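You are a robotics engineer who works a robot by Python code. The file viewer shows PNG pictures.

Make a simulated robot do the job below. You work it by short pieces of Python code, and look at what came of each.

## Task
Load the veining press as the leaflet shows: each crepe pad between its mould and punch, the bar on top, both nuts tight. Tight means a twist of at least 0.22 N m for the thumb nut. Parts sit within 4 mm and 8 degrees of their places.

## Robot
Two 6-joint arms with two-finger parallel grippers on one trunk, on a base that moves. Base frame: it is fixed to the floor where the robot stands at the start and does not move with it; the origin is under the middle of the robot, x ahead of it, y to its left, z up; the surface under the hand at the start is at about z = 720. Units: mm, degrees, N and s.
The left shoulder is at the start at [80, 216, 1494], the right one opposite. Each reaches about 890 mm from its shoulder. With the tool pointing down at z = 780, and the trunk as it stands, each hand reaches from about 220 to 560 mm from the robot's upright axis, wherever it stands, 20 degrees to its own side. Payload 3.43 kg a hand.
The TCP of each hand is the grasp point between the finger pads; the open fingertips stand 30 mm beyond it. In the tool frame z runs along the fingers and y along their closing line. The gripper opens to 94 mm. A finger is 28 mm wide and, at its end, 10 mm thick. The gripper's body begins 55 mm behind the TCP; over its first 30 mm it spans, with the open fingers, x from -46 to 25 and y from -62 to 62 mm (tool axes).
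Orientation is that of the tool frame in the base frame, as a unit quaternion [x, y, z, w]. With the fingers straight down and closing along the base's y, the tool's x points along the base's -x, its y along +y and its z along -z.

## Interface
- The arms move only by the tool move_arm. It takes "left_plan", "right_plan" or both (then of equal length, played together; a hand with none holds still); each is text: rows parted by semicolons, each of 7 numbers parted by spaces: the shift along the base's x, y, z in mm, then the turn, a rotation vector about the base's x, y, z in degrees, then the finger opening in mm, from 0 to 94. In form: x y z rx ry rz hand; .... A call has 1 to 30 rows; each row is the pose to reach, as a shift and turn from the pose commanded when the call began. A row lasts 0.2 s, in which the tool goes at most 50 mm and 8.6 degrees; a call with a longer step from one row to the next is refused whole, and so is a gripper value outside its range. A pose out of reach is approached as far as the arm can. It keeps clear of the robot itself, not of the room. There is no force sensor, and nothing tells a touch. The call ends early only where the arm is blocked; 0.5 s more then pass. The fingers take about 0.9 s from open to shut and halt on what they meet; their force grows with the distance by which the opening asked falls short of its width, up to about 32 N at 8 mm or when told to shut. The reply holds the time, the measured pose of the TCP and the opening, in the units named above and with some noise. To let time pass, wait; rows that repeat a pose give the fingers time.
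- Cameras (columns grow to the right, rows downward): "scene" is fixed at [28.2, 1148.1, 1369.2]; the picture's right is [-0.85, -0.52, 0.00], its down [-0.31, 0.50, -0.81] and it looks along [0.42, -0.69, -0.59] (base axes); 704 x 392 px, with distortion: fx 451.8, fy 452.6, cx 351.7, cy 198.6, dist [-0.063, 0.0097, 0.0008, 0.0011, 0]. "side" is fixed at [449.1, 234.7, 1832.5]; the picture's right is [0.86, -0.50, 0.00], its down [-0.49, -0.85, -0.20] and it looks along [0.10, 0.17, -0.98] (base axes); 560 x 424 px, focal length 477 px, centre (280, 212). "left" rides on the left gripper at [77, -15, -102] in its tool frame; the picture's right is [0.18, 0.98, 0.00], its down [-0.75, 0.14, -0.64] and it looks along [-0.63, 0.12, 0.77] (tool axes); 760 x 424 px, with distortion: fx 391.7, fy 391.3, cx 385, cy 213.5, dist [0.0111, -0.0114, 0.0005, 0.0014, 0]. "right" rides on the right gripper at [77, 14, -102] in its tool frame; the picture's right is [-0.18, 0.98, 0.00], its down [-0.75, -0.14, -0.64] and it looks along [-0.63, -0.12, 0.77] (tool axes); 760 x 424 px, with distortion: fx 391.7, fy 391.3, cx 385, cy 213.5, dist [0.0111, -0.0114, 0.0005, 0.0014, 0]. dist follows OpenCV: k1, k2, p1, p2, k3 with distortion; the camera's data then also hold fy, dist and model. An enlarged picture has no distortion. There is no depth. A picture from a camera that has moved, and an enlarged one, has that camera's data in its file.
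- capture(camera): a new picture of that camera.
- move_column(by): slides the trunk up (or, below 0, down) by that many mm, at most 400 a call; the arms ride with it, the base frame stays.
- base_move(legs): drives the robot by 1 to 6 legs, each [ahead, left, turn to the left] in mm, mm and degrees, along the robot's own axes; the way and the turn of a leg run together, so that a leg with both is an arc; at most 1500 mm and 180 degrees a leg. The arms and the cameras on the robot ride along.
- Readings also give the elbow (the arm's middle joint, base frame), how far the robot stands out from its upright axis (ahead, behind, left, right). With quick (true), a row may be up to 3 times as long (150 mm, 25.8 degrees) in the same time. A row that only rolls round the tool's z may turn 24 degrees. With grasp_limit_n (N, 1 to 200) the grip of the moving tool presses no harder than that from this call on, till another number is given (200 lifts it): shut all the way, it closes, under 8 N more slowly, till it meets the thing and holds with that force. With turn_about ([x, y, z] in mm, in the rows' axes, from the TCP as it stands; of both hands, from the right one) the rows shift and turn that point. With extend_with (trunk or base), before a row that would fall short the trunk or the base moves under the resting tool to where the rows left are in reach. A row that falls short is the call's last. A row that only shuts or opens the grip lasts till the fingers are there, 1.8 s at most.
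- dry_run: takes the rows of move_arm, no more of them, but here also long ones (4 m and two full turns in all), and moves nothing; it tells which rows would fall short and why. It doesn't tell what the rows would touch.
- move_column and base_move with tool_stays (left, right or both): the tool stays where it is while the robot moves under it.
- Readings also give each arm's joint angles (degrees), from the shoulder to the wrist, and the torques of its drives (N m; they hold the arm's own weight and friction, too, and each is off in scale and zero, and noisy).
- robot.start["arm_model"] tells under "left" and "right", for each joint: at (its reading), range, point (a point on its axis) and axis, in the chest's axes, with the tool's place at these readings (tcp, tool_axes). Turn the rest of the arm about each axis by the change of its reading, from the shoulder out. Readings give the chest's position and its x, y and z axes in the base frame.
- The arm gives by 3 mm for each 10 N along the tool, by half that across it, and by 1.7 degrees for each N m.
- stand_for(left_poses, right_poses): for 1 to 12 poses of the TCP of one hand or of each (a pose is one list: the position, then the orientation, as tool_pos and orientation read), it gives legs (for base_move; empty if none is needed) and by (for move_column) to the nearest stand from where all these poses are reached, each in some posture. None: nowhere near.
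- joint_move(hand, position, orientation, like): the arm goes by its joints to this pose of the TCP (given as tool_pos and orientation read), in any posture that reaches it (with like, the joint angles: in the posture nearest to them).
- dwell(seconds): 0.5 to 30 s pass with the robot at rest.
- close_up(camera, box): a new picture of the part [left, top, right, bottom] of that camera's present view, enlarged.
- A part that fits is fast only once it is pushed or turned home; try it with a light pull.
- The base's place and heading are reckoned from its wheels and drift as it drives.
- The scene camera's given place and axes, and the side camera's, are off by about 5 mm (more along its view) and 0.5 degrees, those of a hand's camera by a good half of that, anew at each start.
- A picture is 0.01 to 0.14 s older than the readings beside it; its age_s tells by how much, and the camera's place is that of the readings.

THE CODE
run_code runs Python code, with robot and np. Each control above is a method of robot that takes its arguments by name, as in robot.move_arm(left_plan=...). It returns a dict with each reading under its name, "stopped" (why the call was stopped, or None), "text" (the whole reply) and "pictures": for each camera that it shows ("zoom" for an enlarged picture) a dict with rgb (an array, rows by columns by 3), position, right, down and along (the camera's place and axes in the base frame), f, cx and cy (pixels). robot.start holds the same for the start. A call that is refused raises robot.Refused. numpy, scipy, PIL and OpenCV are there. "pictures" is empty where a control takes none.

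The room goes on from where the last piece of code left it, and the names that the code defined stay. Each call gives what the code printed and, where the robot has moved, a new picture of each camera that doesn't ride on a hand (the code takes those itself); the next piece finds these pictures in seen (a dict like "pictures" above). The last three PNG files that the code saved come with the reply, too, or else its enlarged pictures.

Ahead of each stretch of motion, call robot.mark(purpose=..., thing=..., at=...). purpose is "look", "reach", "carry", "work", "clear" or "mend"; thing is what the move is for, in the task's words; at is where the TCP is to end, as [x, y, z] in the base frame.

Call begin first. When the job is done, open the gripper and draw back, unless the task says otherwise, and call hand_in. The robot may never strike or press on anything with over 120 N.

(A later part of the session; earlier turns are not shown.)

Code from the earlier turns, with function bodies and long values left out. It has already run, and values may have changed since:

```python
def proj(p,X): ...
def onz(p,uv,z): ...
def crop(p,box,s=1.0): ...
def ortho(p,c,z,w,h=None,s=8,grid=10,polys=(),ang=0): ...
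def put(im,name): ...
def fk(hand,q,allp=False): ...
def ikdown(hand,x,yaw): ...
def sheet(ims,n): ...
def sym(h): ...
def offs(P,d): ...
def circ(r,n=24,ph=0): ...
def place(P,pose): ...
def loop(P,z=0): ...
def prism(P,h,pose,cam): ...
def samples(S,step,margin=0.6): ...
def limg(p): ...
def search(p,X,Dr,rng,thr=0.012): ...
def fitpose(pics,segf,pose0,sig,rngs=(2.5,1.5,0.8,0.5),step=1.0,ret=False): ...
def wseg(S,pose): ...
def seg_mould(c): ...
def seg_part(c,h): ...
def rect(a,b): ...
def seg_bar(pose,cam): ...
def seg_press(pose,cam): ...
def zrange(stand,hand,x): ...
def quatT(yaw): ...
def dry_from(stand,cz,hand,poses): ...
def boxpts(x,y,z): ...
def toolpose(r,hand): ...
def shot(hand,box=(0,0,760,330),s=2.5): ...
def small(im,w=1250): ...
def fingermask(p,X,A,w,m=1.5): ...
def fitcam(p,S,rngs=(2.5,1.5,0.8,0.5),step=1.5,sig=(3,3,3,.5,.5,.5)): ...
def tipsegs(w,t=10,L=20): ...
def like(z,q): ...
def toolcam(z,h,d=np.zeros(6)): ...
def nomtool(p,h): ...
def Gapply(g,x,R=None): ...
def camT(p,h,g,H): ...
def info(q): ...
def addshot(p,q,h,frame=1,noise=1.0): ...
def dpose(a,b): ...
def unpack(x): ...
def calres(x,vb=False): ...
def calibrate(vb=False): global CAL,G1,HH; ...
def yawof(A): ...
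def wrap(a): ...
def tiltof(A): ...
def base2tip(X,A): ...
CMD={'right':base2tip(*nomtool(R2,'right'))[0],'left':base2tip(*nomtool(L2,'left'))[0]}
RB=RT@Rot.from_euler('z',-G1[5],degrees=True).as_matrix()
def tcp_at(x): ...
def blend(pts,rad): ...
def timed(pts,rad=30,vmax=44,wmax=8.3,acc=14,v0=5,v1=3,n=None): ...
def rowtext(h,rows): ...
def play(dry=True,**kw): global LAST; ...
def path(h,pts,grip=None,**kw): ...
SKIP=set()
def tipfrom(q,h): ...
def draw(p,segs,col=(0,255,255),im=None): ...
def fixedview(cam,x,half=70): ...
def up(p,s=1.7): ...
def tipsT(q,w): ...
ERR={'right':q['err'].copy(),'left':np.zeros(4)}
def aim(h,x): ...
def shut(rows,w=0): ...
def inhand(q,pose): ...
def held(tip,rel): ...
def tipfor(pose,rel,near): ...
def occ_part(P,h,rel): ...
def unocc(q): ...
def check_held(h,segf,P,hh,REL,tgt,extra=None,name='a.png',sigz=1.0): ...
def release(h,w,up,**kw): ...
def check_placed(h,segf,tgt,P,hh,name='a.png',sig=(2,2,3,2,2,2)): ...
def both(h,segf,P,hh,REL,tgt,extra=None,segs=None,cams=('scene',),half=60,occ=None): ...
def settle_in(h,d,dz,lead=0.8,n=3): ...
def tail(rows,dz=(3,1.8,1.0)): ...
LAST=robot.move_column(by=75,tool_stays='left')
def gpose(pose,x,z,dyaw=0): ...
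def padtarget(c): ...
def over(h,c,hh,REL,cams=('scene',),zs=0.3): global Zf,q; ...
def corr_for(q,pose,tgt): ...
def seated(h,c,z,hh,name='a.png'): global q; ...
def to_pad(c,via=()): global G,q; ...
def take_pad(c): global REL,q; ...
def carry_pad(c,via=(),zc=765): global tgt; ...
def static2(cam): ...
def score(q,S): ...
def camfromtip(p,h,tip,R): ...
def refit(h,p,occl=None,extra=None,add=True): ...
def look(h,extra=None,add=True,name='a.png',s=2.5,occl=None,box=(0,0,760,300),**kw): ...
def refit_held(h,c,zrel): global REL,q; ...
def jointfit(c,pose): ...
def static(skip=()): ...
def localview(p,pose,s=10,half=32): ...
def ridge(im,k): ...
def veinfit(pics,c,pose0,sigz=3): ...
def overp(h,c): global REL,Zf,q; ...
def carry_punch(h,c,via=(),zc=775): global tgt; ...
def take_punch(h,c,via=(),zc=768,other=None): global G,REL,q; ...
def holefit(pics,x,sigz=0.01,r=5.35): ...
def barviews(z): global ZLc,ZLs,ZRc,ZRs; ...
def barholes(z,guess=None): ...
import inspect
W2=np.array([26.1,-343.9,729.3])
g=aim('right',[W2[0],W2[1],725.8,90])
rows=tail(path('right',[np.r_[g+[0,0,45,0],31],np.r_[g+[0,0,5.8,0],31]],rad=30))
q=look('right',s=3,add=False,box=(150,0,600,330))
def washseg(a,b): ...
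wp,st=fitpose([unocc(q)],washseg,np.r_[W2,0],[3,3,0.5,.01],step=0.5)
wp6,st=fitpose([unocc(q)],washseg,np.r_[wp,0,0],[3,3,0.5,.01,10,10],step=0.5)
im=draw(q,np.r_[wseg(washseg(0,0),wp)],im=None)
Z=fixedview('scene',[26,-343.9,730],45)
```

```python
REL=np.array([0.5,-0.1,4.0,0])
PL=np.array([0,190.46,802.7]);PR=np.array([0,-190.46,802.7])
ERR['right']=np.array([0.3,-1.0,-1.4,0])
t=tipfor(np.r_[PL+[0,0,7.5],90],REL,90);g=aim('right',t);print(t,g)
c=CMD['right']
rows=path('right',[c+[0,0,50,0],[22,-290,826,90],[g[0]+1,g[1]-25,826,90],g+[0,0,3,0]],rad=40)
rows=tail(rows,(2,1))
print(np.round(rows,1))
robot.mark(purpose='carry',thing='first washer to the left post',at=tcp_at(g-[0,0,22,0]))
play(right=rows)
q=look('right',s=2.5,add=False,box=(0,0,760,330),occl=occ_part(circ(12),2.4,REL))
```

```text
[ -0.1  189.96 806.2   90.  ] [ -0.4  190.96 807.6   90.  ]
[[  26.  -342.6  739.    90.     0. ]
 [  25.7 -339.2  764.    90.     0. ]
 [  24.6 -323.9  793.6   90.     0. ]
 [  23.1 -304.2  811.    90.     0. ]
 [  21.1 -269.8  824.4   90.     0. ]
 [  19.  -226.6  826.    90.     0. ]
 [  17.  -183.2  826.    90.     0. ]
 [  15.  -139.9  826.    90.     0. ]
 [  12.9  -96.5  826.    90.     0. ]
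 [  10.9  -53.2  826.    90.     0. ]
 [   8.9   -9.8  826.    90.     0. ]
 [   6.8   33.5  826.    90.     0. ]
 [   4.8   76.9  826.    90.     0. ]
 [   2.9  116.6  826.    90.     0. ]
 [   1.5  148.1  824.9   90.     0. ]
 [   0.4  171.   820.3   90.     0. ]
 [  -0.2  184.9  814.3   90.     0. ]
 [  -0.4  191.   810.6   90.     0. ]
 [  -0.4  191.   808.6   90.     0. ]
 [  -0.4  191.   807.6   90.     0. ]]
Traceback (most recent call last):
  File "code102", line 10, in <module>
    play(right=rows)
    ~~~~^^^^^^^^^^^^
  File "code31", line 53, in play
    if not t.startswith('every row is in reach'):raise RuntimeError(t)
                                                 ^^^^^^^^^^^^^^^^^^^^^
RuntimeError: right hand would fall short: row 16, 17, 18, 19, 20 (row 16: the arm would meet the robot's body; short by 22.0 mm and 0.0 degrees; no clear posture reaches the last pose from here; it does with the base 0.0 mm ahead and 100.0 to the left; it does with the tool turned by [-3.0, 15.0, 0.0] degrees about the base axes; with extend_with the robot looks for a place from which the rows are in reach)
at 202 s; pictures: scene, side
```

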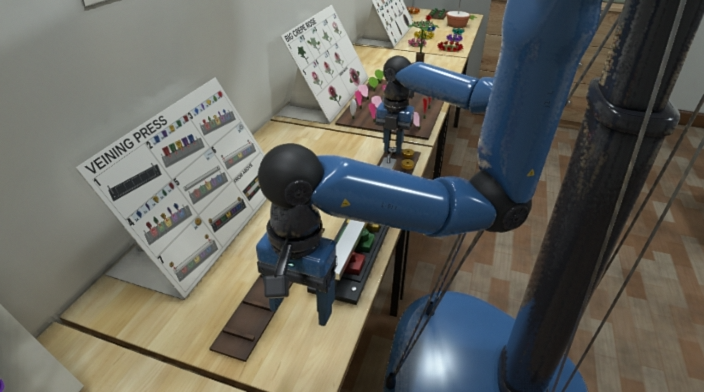

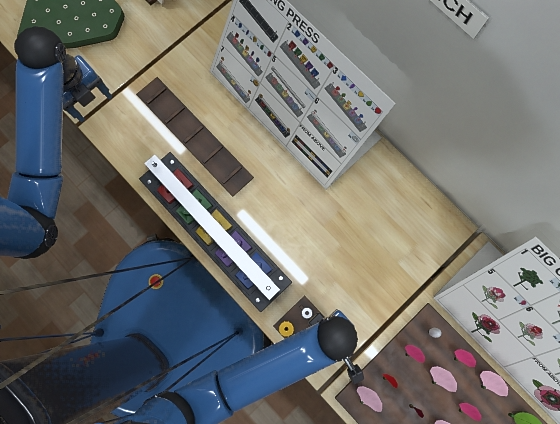

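```python
def dr(**kw):
    plans={h:np.array(kw[h],float) for h in kw}
    n=max(len(p) for p in plans.values())
    for h in plans:plans[h]=np.r_[plans[h],np.repeat(plans[h][-1:],n-len(plans[h]),0)]
    try:return robot.dry_run(**{h+'_plan':rowtext(h,p) for h,p in plans.items()})['text']
    except robot.Refused as e:return 'REFUSED '+str(e)
for yaw in (90,60,30,0,120,150,180,-30):
    print(yaw,dr(right=[[26,-342,826,90,0],[0,191,812,yaw,0],[0,191,785,yaw,0]])[:200])
for L in ([-10,420,840,-90,66],[-60,440,835,-90,66],[60,420,840,-90,66],[0,480,840,-90,66]):
    print(L,dr(right=[[26,-342,826,90,0],[0,191,812,90,0],[0,191,785,90,0]],left=[L])[:330])
```

```text
90 right hand would fall short: row 2, 3 (row 2: the arm would meet the robot's body; short by 39.0 mm and 0.0 degrees; no clear posture reaches the last pose from here; it does with the base 0.0 mm ahea
60 right hand would fall short: row 2, 3 (row 2: the arm would meet the robot's body; short by 39.0 mm and 2.0 degrees; no clear posture reaches the last pose from here; it does with the base 0.0 mm ahea
30 right hand would fall short: row 2, 3 (row 2: the arm would meet the robot's body; short by 39.0 mm and 4.0 degrees; no clear posture reaches the last pose from here; it does with the base 0.0 mm ahea
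0 right hand would fall short: row 2, 3 (row 2: the arm would meet the robot's body; short by 39.0 mm and 7.0 degrees; no clear posture reaches the last pose from here; it does with the base 0.0 mm ahea
120 right hand would fall short: row 2, 3 (row 2: the arm would meet the robot's body; short by 39.0 mm and 2.0 degrees; no clear posture reaches the last pose from here; it does with the base 0.0 mm ahea
150 right hand would fall short: row 2, 3 (row 2: the arm would meet the robot's body; short by 39.0 mm and 4.0 degrees; no clear posture reaches the last pose from here; it does with the base 0.0 mm ahea
180 right hand would fall short: row 2, 3 (row 2: the arm would meet the robot's body; short by 39.0 mm and 7.0 degrees; no clear posture reaches the last pose from here; it does with the base 0.0 mm ahea
-30 right hand would fall short: row 2, 3 (row 2: the arm would meet the robot's body; short by 42.0 mm and 10.0 degrees; no clear posture reaches the last pose from here; it does with the base 0.0 mm ahe
[-10, 420, 840, -90, 66] right hand would fall short: row 2, 3 (row 2: the arm would meet the robot's body; short by 39.0 mm and 0.0 degrees; no clear posture reaches the last pose from here; it does with the base 0.0 mm ahead and 100.0 to the left; it does with the tool turned by [-3.0, 15.0, 0.0] degrees about the base axes; with extend_with the robot
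[-60, 440, 835, -90, 66] right hand would fall short: row 2, 3 (row 2: the arm would meet the robot's body; short by 39.0 mm and 0.0 degrees; no clear posture reaches the last pose from here; it does with the base 0.0 mm ahead and 100.0 to the left; it does with the tool turned by [-3.0, 15.0, 0.0] degrees about the base axes; with extend_with the robot
[60, 420, 840, -90, 66] right hand would fall short: row 2, 3 (row 2: the arm would meet the robot's body; short by 39.0 mm and 0.0 degrees; no clear posture reaches the last pose from here; it does with the base 0.0 mm ahead and 100.0 to the left; it does with the tool turned by [-3.0, 15.0, 0.0] degrees about the base axes; with extend_with the robot
[0, 480, 840, -90, 66] right hand would fall short: row 2, 3 (row 2: the arm would meet the robot's body; short by 41.0 mm and 0.0 degrees; no clear posture reaches the last pose from here; it does with the base 0.0 mm ahead and 100.0 to the left; it does with the tool turned by [-3.0, 15.0, 0.0] degrees about the base axes; with extend_with the robot
at 202 s; pictures: scene, side
```

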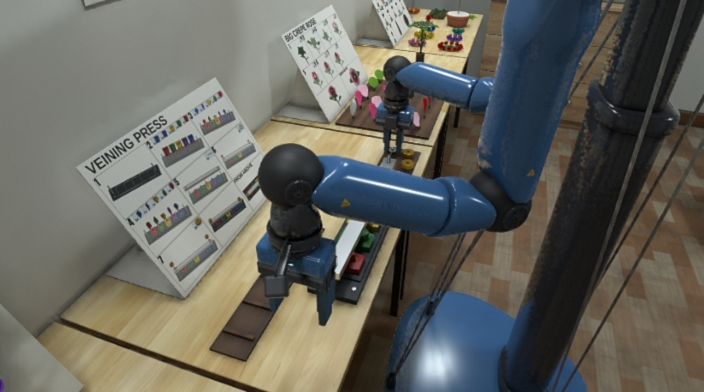

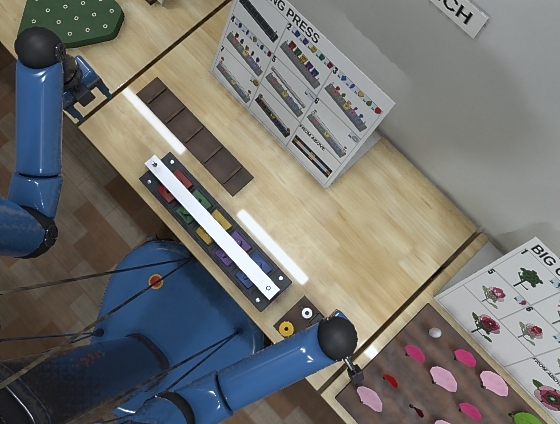

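```python
d=np.array([-65*np.sin(np.radians(4)),65*np.cos(np.radians(4)),0,0,0])
def em(P):return [np.array(p,float)-d for p in P]
print(dr(right=em([[26,-342+65,826,90,0],[0,191,826,90,0],[0,191,783,90,0],[0,191,826,90,30],[20,-288,826,90,30],[26,-288,726,90,30],[20,-288,826,90,30],[0,-190,826,90,30],[0,-190,783,90,30]]))[:300])
for y in (0,90,-30,120):
    print(y,dr(right=em([[26,-342+65,826,90,0],[-32,-281,826,y,50],[-32,-281,720,y,50],[-20,-339,720,y,50],[-20,-339,830,y,50],[0,-190,830,y,30]]))[:300])
Z=fixedview('side',[0,470,730],200);put(small(Z['rgb']),'a.png')
put(small(ortho(Z,(0,470),714,360,300,s=3,grid=50)),'b.png')
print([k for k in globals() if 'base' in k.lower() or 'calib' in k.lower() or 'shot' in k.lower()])
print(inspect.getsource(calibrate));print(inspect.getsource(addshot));print(G1)
```

```text
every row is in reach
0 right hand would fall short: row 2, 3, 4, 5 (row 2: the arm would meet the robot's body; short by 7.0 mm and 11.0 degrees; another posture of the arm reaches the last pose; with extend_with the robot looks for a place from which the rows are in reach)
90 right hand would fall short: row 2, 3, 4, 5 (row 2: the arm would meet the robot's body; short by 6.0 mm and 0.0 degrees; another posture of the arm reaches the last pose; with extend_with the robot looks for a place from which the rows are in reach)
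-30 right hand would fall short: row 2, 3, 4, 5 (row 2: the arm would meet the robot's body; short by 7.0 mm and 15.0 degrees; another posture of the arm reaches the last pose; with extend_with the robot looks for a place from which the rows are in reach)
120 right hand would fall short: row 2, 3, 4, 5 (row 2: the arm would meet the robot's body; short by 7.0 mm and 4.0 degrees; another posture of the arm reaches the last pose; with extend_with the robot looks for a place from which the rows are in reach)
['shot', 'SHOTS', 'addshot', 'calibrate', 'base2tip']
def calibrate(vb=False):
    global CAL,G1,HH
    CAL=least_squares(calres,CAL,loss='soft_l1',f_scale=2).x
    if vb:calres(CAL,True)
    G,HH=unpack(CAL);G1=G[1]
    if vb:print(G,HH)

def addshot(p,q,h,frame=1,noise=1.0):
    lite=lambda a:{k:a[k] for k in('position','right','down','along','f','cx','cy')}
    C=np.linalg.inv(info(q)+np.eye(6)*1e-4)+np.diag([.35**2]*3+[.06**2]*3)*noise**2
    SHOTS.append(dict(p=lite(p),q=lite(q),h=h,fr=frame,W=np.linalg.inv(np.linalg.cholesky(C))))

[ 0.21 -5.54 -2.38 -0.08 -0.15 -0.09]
at 202 s; pictures: scene, side, a.png, b.png
```

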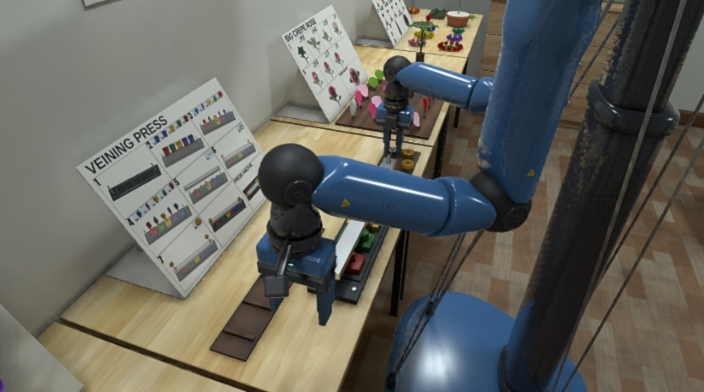

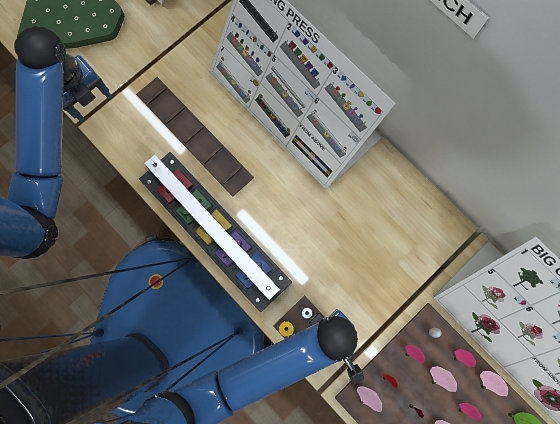

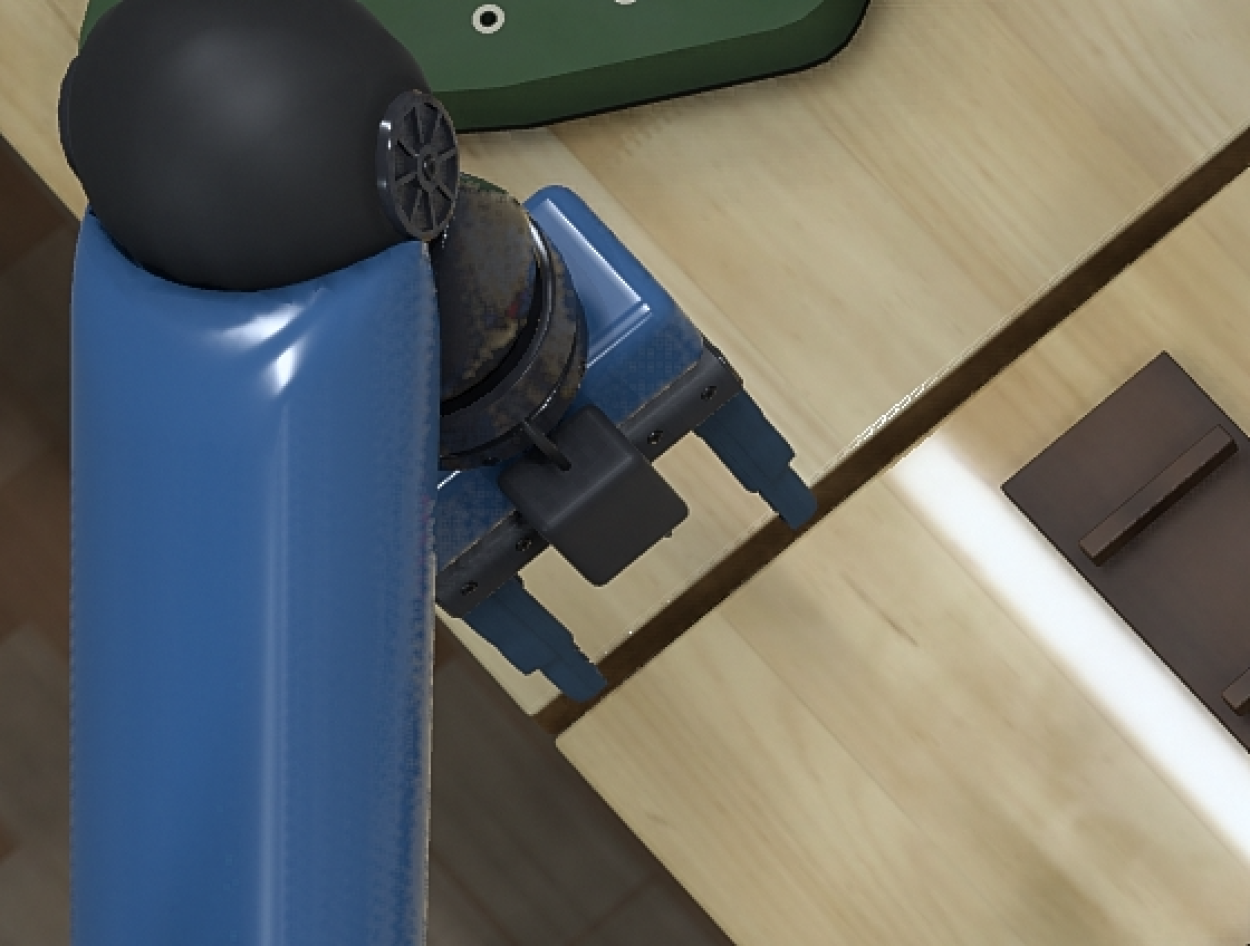

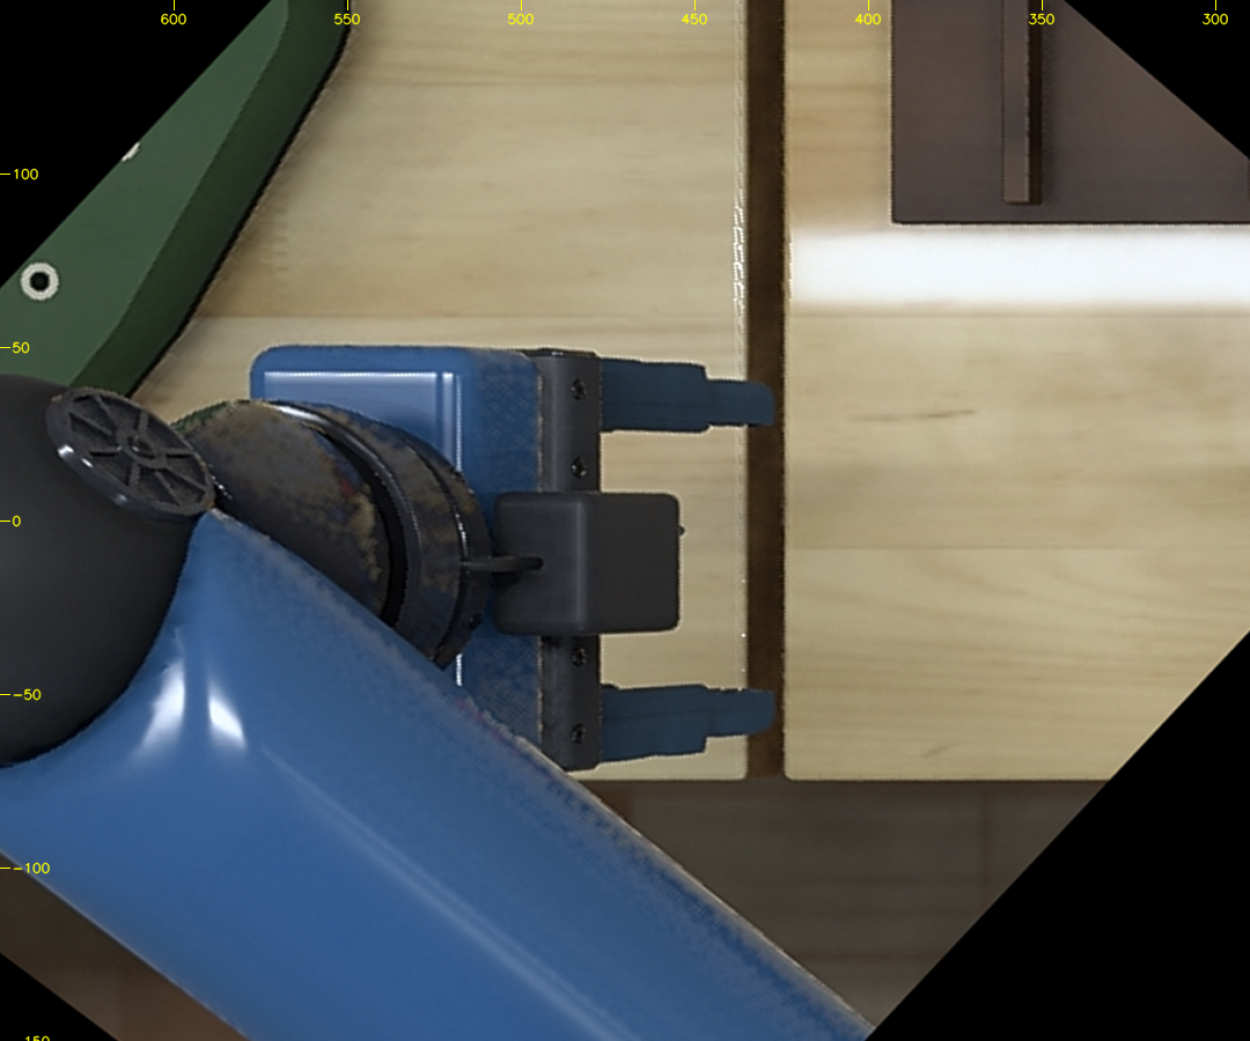

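```python
def test(du,dv,m=0):
    d=np.array([du,dv,0,0,0]);em=lambda P:[np.array(p,float)-d for p in P]
    a=dr(right=[[26,-342,826,90,0]]+em([[0,191+m,830,90,0],[0,191+m,783,90,0]]))
    b=dr(right=[[26,-342,826,90,0]]+em([[-32-m,-281,826,90,50],[-32-m,-281,720,90,50],[-20-m,-339,720,90,50],[-20-m,-339,830,90,50],[0,-190,830,90,30],[0,-190,783,90,30]]))
    c=dr(left=em([[0,191,830,-90,50],[0,191,783,-90,50]]))
    return ''.join('ok ' if x.startswith('every') else '-- ' for x in(a,b,c))
for du in (-20,-40,-60,-80):
    print(du,[ (dv,test(du,dv),test(du,dv,15)) for dv in (0,20,40,60)])
```

```text
-20 [(0, '-- ok ok ', '-- ok ok '), (20, 'ok ok ok ', 'ok -- ok '), (40, 'ok ok ok ', 'ok -- ok '), (60, 'ok ok ok ', 'ok -- ok ')]
-40 [(0, 'ok ok ok ', 'ok ok ok '), (20, 'ok ok ok ', 'ok ok ok '), (40, 'ok ok ok ', 'ok ok ok '), (60, 'ok ok ok ', 'ok ok ok ')]
-60 [(0, 'ok ok ok ', 'ok ok ok '), (20, 'ok ok ok ', 'ok ok ok '), (40, 'ok ok ok ', 'ok ok ok '), (60, 'ok ok ok ', 'ok ok ok ')]
-80 [(0, 'ok ok ok ', 'ok ok ok '), (20, 'ok ok ok ', 'ok ok ok '), (40, 'ok ok ok ', 'ok ok ok '), (60, 'ok ok ok ', 'ok ok ok ')]
at 202 s; pictures: scene, side
```

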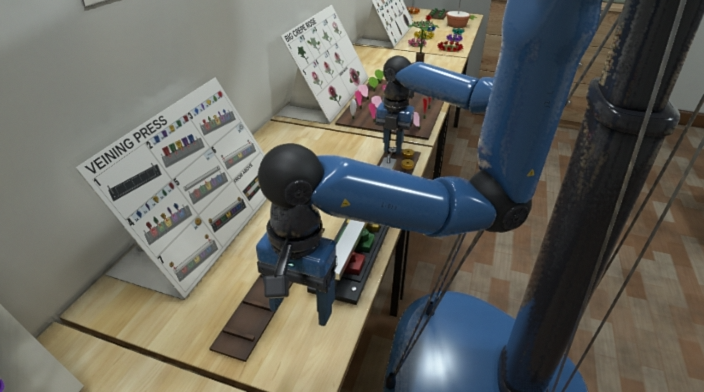

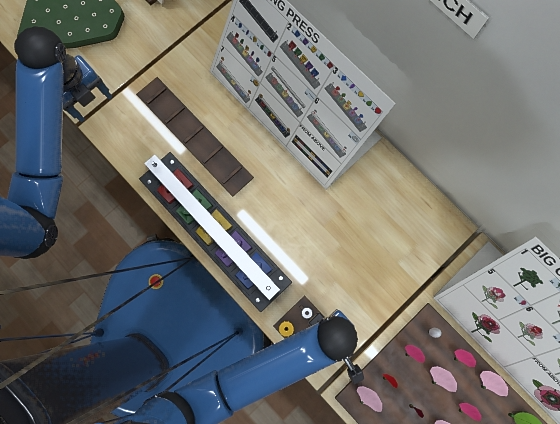

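```python
dB=np.array([-45.,40.,0,0])
g=aim('right',tipfor(np.r_[PL+[0,0,27],90],REL,90));print(g)
c=CMD['right']
rows=path('right',[c+[0,0,50,0],[30,-280,g[2],90],g-dB],rad=40)
robot.mark(purpose='carry',thing='first washer to the left post',at=tcp_at(g-[0,0,42,0]))
play(right=rows)
before={h:base2tip(*toolpose(LAST,h))[0] for h in CMD};b0=LAST['robot x, y, heading']
dw=RB@dB[:3];hd=np.radians(b0[2]);leg=[float(dw[0]*np.cos(hd)+dw[1]*np.sin(hd)),float(-dw[0]*np.sin(hd)+dw[1]*np.cos(hd)),0.];print(leg)
LAST=robot.base_move(legs=[leg]);print(LAST['text'])
for h in CMD:
    a=base2tip(*toolpose(LAST,h))[0];print(h,a,a-before[h]);CMD[h]=CMD[h]+np.r_[(a-before[h])[:2],0,wrap(a[3]-before[h][3])]
print(CMD)
```

```text
[ -0.4  190.96 827.1   90.  ]
t 205.6 17 rows right cmd [ 44.6  150.96 827.1   90.  ] read-cmd [-0.97 -2.18 -1.14 -0.12] w 23.3 chest 1348.8
[-41.8084357980813, 43.32498928006465, 0.0]
time: 207.3
left_tool_pos: [258.1, 849.7, 883.3]
left_orientation: [0.623, 0.782, 0.005, 0.0]
left_grip_width: 65.9
left_joint angles: [34.0, -4.9, 0.0, 120.5, 0.0, -114.9, -128.3]
left_joint torques: [0.47, 5.1, 0.06, 9.97, 0.02, 0.05, -0.01]
left_elbow: [67.4, 611.9, 986.4]
right_tool_pos: [357.9, 656.2, 862.2]
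right_orientation: [0.783, -0.623, 0.0, 0.001]
right_grip_width: 23.3
right_joint angles: [-52.7, 22.5, 0.0, 81.1, 0.0, -103.5, -33.3]
right_joint torques: [-0.12, 16.56, -0.08, 6.99, 0.11, -0.03, -0.13]
right_elbow: [248.9, 356.9, 1030.5]
trunk travel left (down, up): [-680.0, 160.0]
robot x, y, heading: [47.6, 380.2, 17.0]
stands out: [430.0, 408.0, 494.0, 364.0]
chest position: [48.5, 378.3, 1349.1]
chest axes: [[0.9561, 0.293, 0.0], [-0.293, 0.9561, -0.0004], [-0.0001, 0.0004, 1.0]]
right [ -2.55 189.51 826.28  89.88] [-46.18  40.73   0.32   0.  ]
left [-55.6  400.87 846.95 -90.2 ] [-44.38  39.6   -0.37   0.  ]
{'right': array([ -1.58, 191.69, 827.1 ,  90.  ]), 'left': array([-54.38, 407.6 , 850.  , -90.  ])}
at 207 s; pictures: scene, side
```

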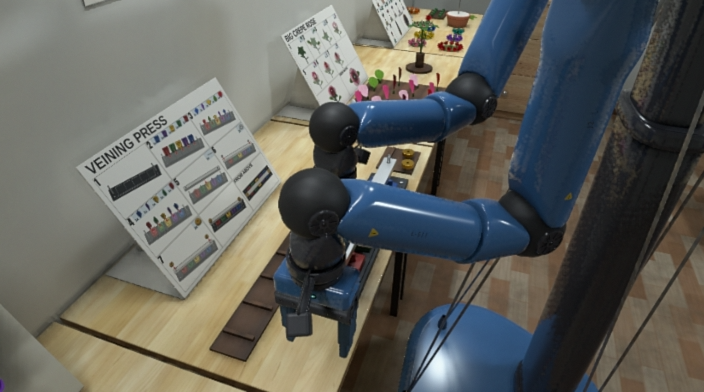

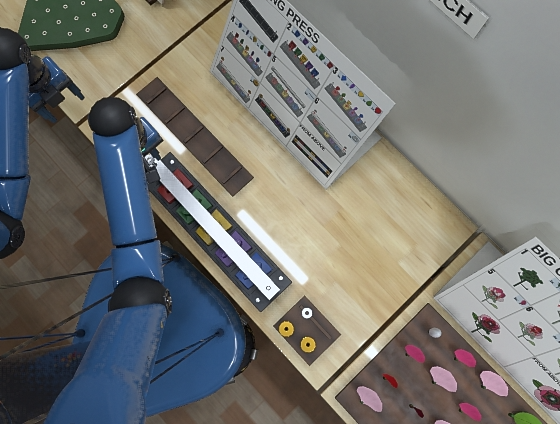

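```python
ERR['right']=np.array([-1,-2.1,-1.2,0])
q=look('right',s=3,add=False,box=(130,0,640,330),occl=occ_part(circ(12),2.4,REL),name=None)
wp,st=fitpose([unocc(q)],washseg,held(q['tip'],REL),[3,3,0.3,.01],step=0.5);print(wp,st,'rel',inhand(q,wp))
def postseg(P):return np.r_[wseg(loop(circ(3.1)),np.r_[P,0]),wseg(loop(circ(4)),np.r_[P-[0,0,1],0]),wseg(loop(circ(4)),np.r_[P-[0,0,20],0])]
im=draw(q,np.r_[wseg(washseg(0,0),wp),q['S']]);im=draw(q,postseg(PL),(255,0,0),im)
put(small(im),'a.png')
uv=proj(q,PL)[0];k=crop(q,(uv[0]-200,max(0,uv[1]-150),uv[0]+200,uv[1]+200),3)
put(k['rgb'],'b.png')
Z=fixedview('side',[0,190,810],45);put(small(draw(Z,np.r_[wseg(washseg(0,0),wp),postseg(PL)])),'c.png')
```

```text
cands [(190, [-0.1, -2.2, -0.9]), (190, [-0.1, -2.2, -0.9]), (190, [-0.1, -2.2, -0.9]), (190, [-0.1, -2.2, -0.9]), (124, [-0.2, -1.5, -2.7])]
right (622, 0.78, 0.07) tip [ -1.65 189.47 826.18  90.11] tilt [0.15 0.09] true-cmd [-0.07 -2.22 -0.92  0.11]
[ -1.66 190.17 830.16  90.11] (43, 0.67, 0.12) rel [0.69 0.01 3.98 0.  ]
at 207 s; pictures: a.png, b.png, c.png
```

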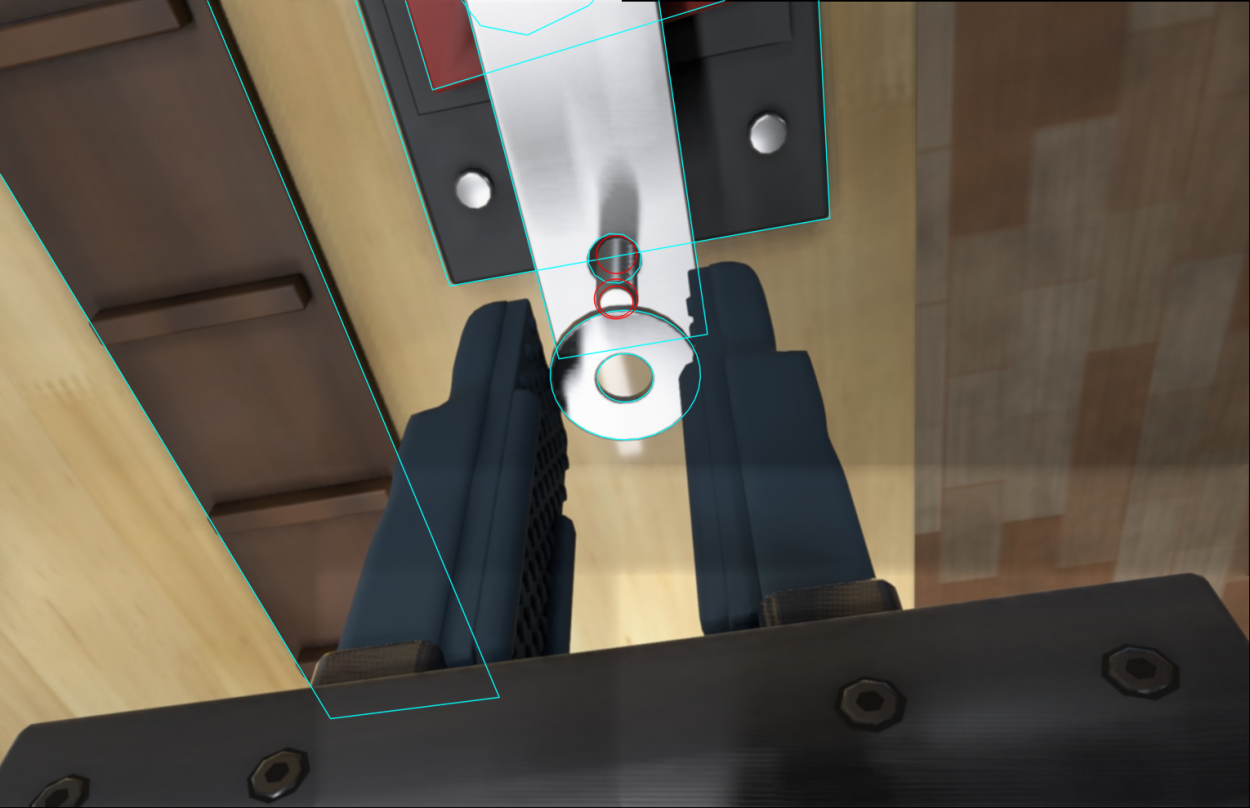

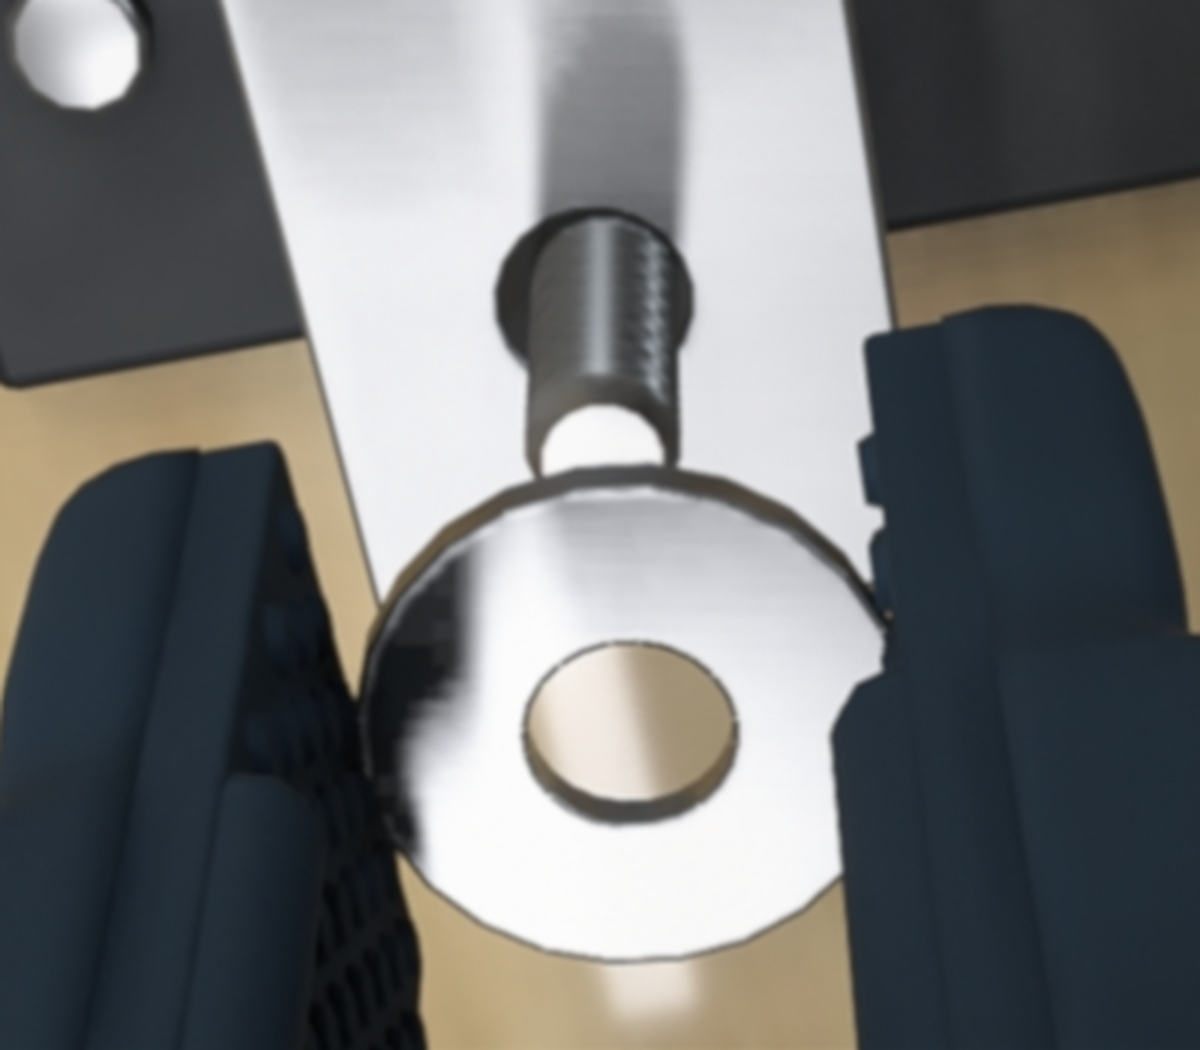

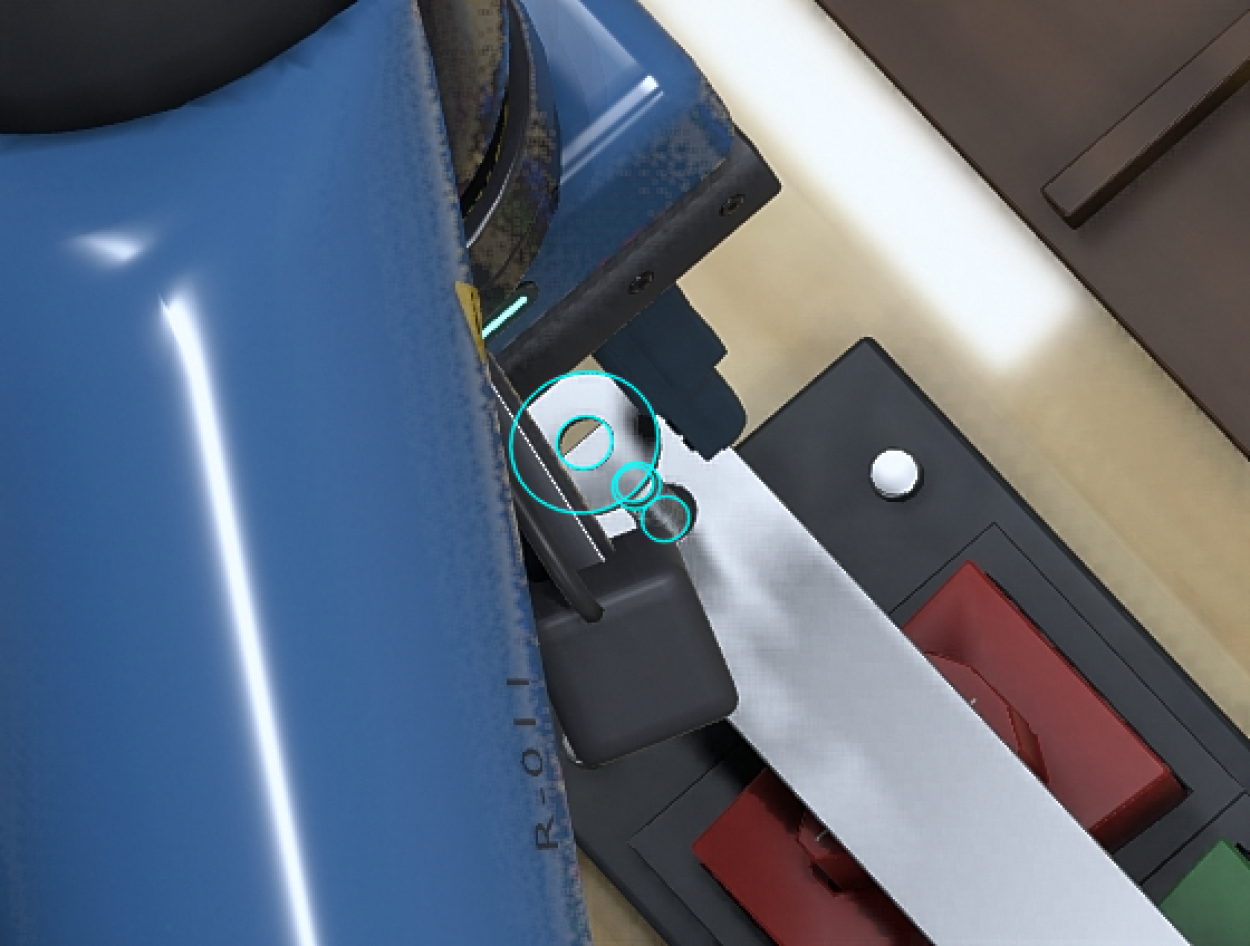

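```python
REL=inhand(q,wp)
d=np.array([0.0-wp[0]-0.2,190.46-wp[1]-0.3,807.0-wp[2],0]);c=CMD['right'].copy()
rows=[np.r_[c+d*[a,a,b,0],0] for a,b in((.5,.2),(.9,.52),(1,.8),(1,.94),(1,1))]
play(right=rows)
def wlook(P,h='right'):
    global q,wp
    q=look(h,s=3,add=False,box=(130,0,640,330),occl=occ_part(circ(12),2.4,REL),name=None)
    wp,st=fitpose([unocc(q)],washseg,held(q['tip'],REL),[3,3,0.3,.01],step=0.5);print('washer',wp,st,'rel',inhand(q,wp))
    uv=proj(q,wp[:3])[0];k=crop(q,(uv[0]-200,max(0,uv[1]-220),uv[0]+200,uv[1]+130),3)
    put(k['rgb'],'a.png')
    im=draw(k,np.r_[wseg(washseg(0,0),wp),q['S']]);im=draw(k,postseg(P),(255,0,0),im);put(im,'b.png')
wlook(PL)
Z=fixedview('side',[0,190,800],45);put(small(draw(Z,np.r_[wseg(washseg(0,0),wp)])),'c.png')
```

```text
t 208.7 5 rows right cmd [ -0.11 191.68 803.94  90.  ] read-cmd [ 0.21 -2.1  -0.35 -0.2 ] w 23.3 chest 1348.2
  cands [(172, [0.7, -5.0, 1.8]), (160, [1.0, -4.5, -0.4]), (160, [1.0, -4.6, -0.4]), (156, [0.5, -3.3, -0.8]), (112, [0.2, -1.5, -0.8])]
right (522, 0.87, 0.03) tip [  0.63 186.73 805.72  90.06] tilt [0.12 0.55] true-cmd [ 0.74 -4.95  1.78  0.06]
washer [  0.68 187.49 809.65  90.06] (43, 0.88, 0.07) rel [ 0.76 -0.06  3.93  0.  ]
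at 209 s; pictures: scene, side, a.png, b.png, c.png
```

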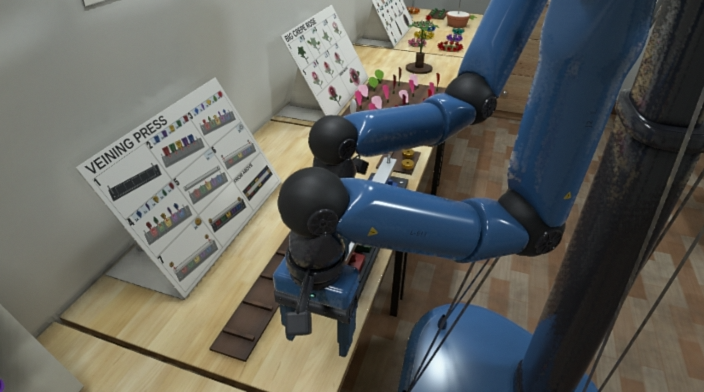

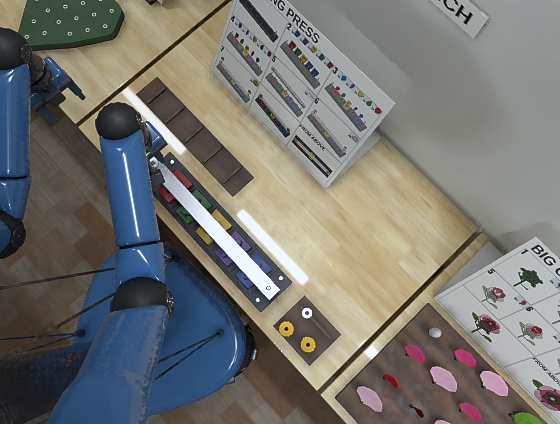

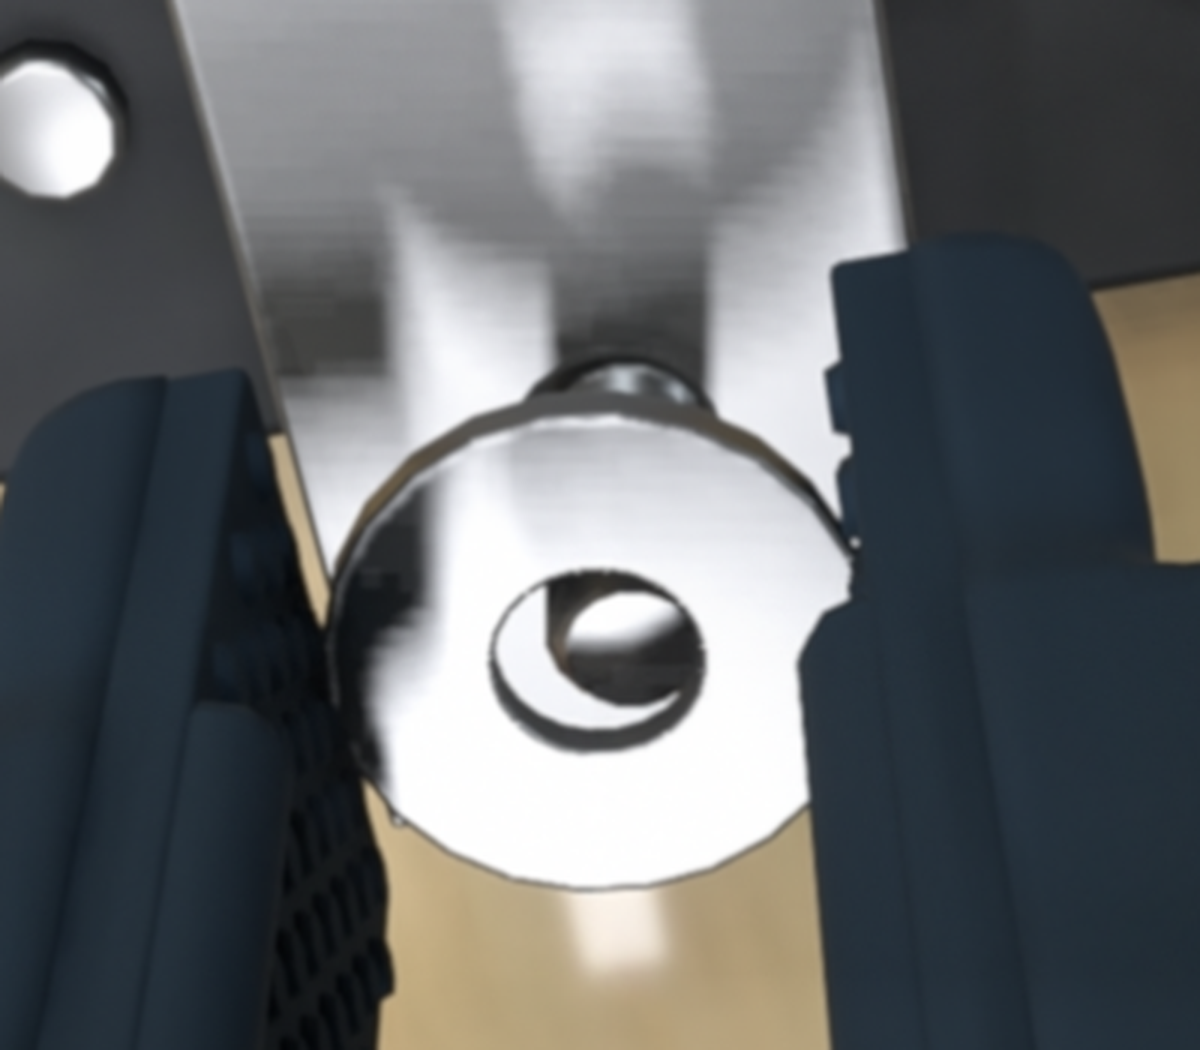

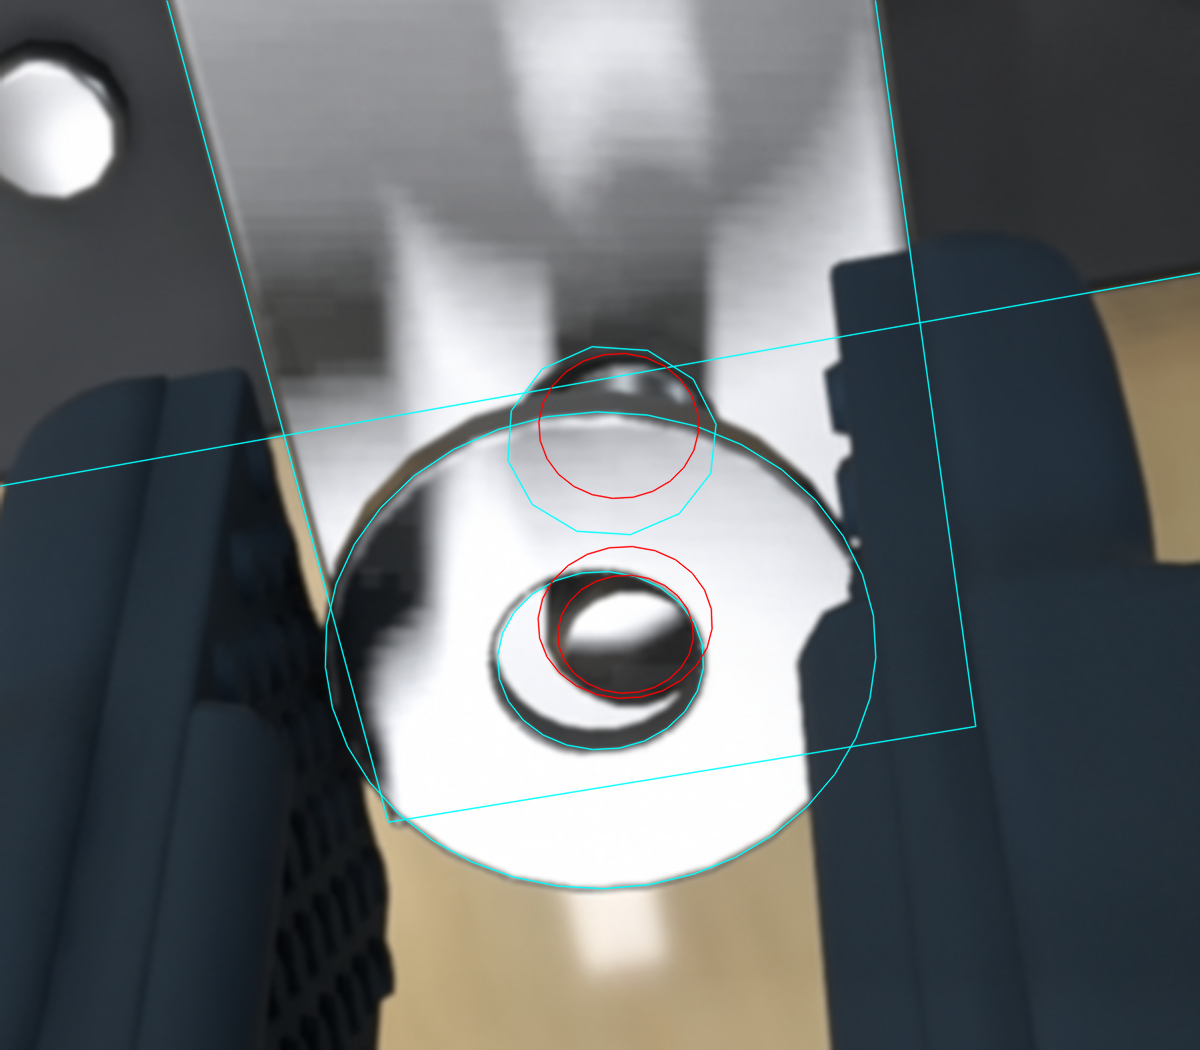

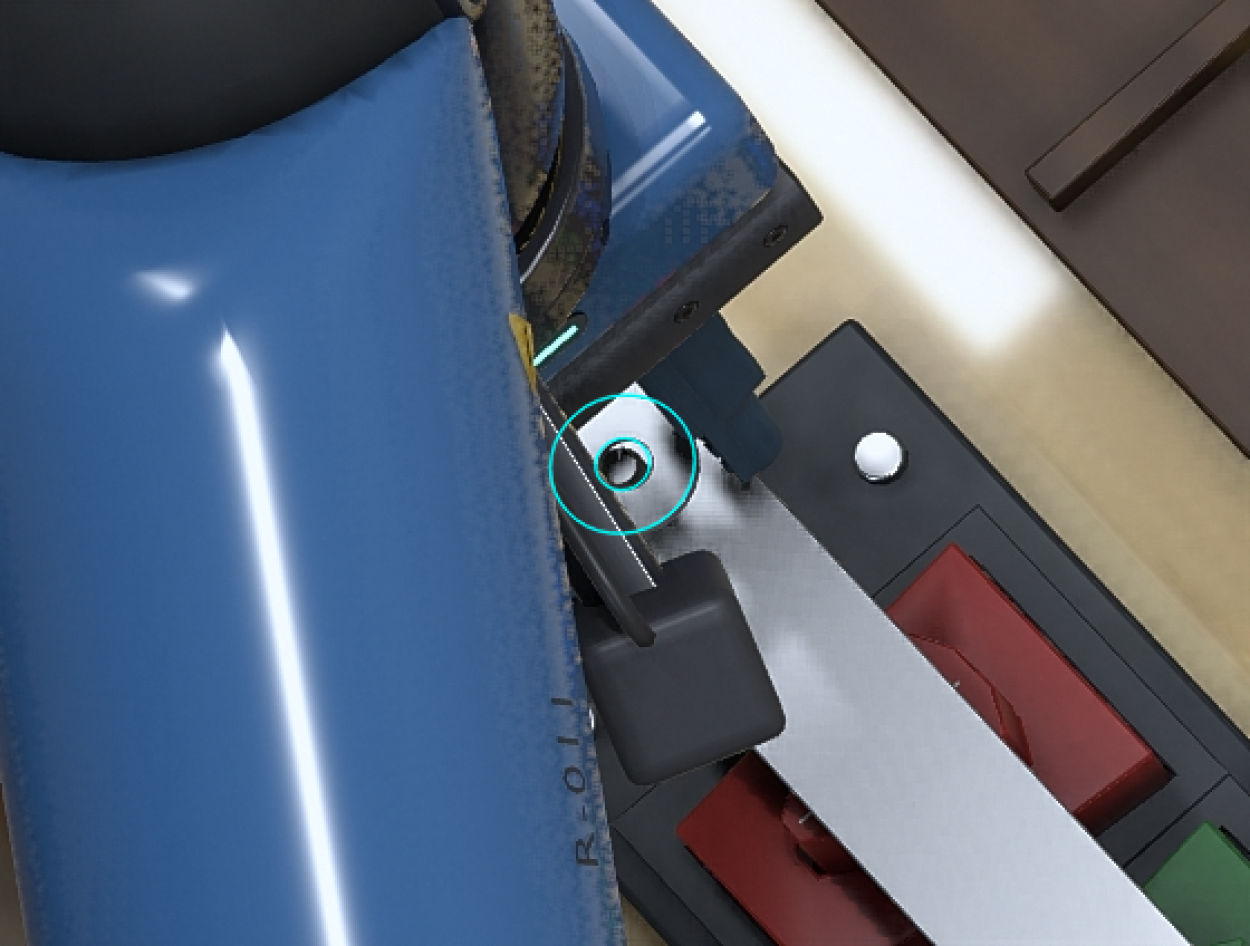

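```python
p=q['raw'];X,A=nomtool(p,'right');tp,R=base2tip(X,A);print(tp,tiltof(R));print(base2tip(*toolpose(LAST,'right'))[0])
q1=camfromtip(q,'right',tp+[0.9,-0.04,-0.1,0],R)
wp1=held(np.r_[tp[:3]+[0.9,-0.04,-0.1],tp[3]],REL);print(wp1)
uv=proj(q,wp[:3])[0];box=(uv[0]-200,max(0,uv[1]-220),uv[0]+200,uv[1]+130)
k=crop(q1,box,3)
im=draw(k,np.r_[wseg(washseg(0,0),wp1),q['S']]);im=draw(k,postseg(PL),(255,0,0),im);put(im,'a.png')
print(onz(k,np.array([[634,647.]]),802.7),onz(k,np.array([[598,660.]]),wp1[2]))
im=draw(q1,np.r_[wseg(washseg(0,0),wp1),q['S']]);put(small(im),'b.png')
Z=fixedview('scene',[0,190,800],45);put(small(draw(Z,np.r_[wseg(washseg(0,0),wp1)])),'c.png')
```

```text
[ -0.29 187.1  803.5   89.97] [ 0.01 -0.1 ]
[  0.09 189.58 803.59  89.8 ]
[  0.6  187.75 807.38  89.97]
[[ -0.47 190.09 802.7 ]] [[  0.71 187.66 807.38]]
at 209 s; pictures: a.png, b.png, c.png
```

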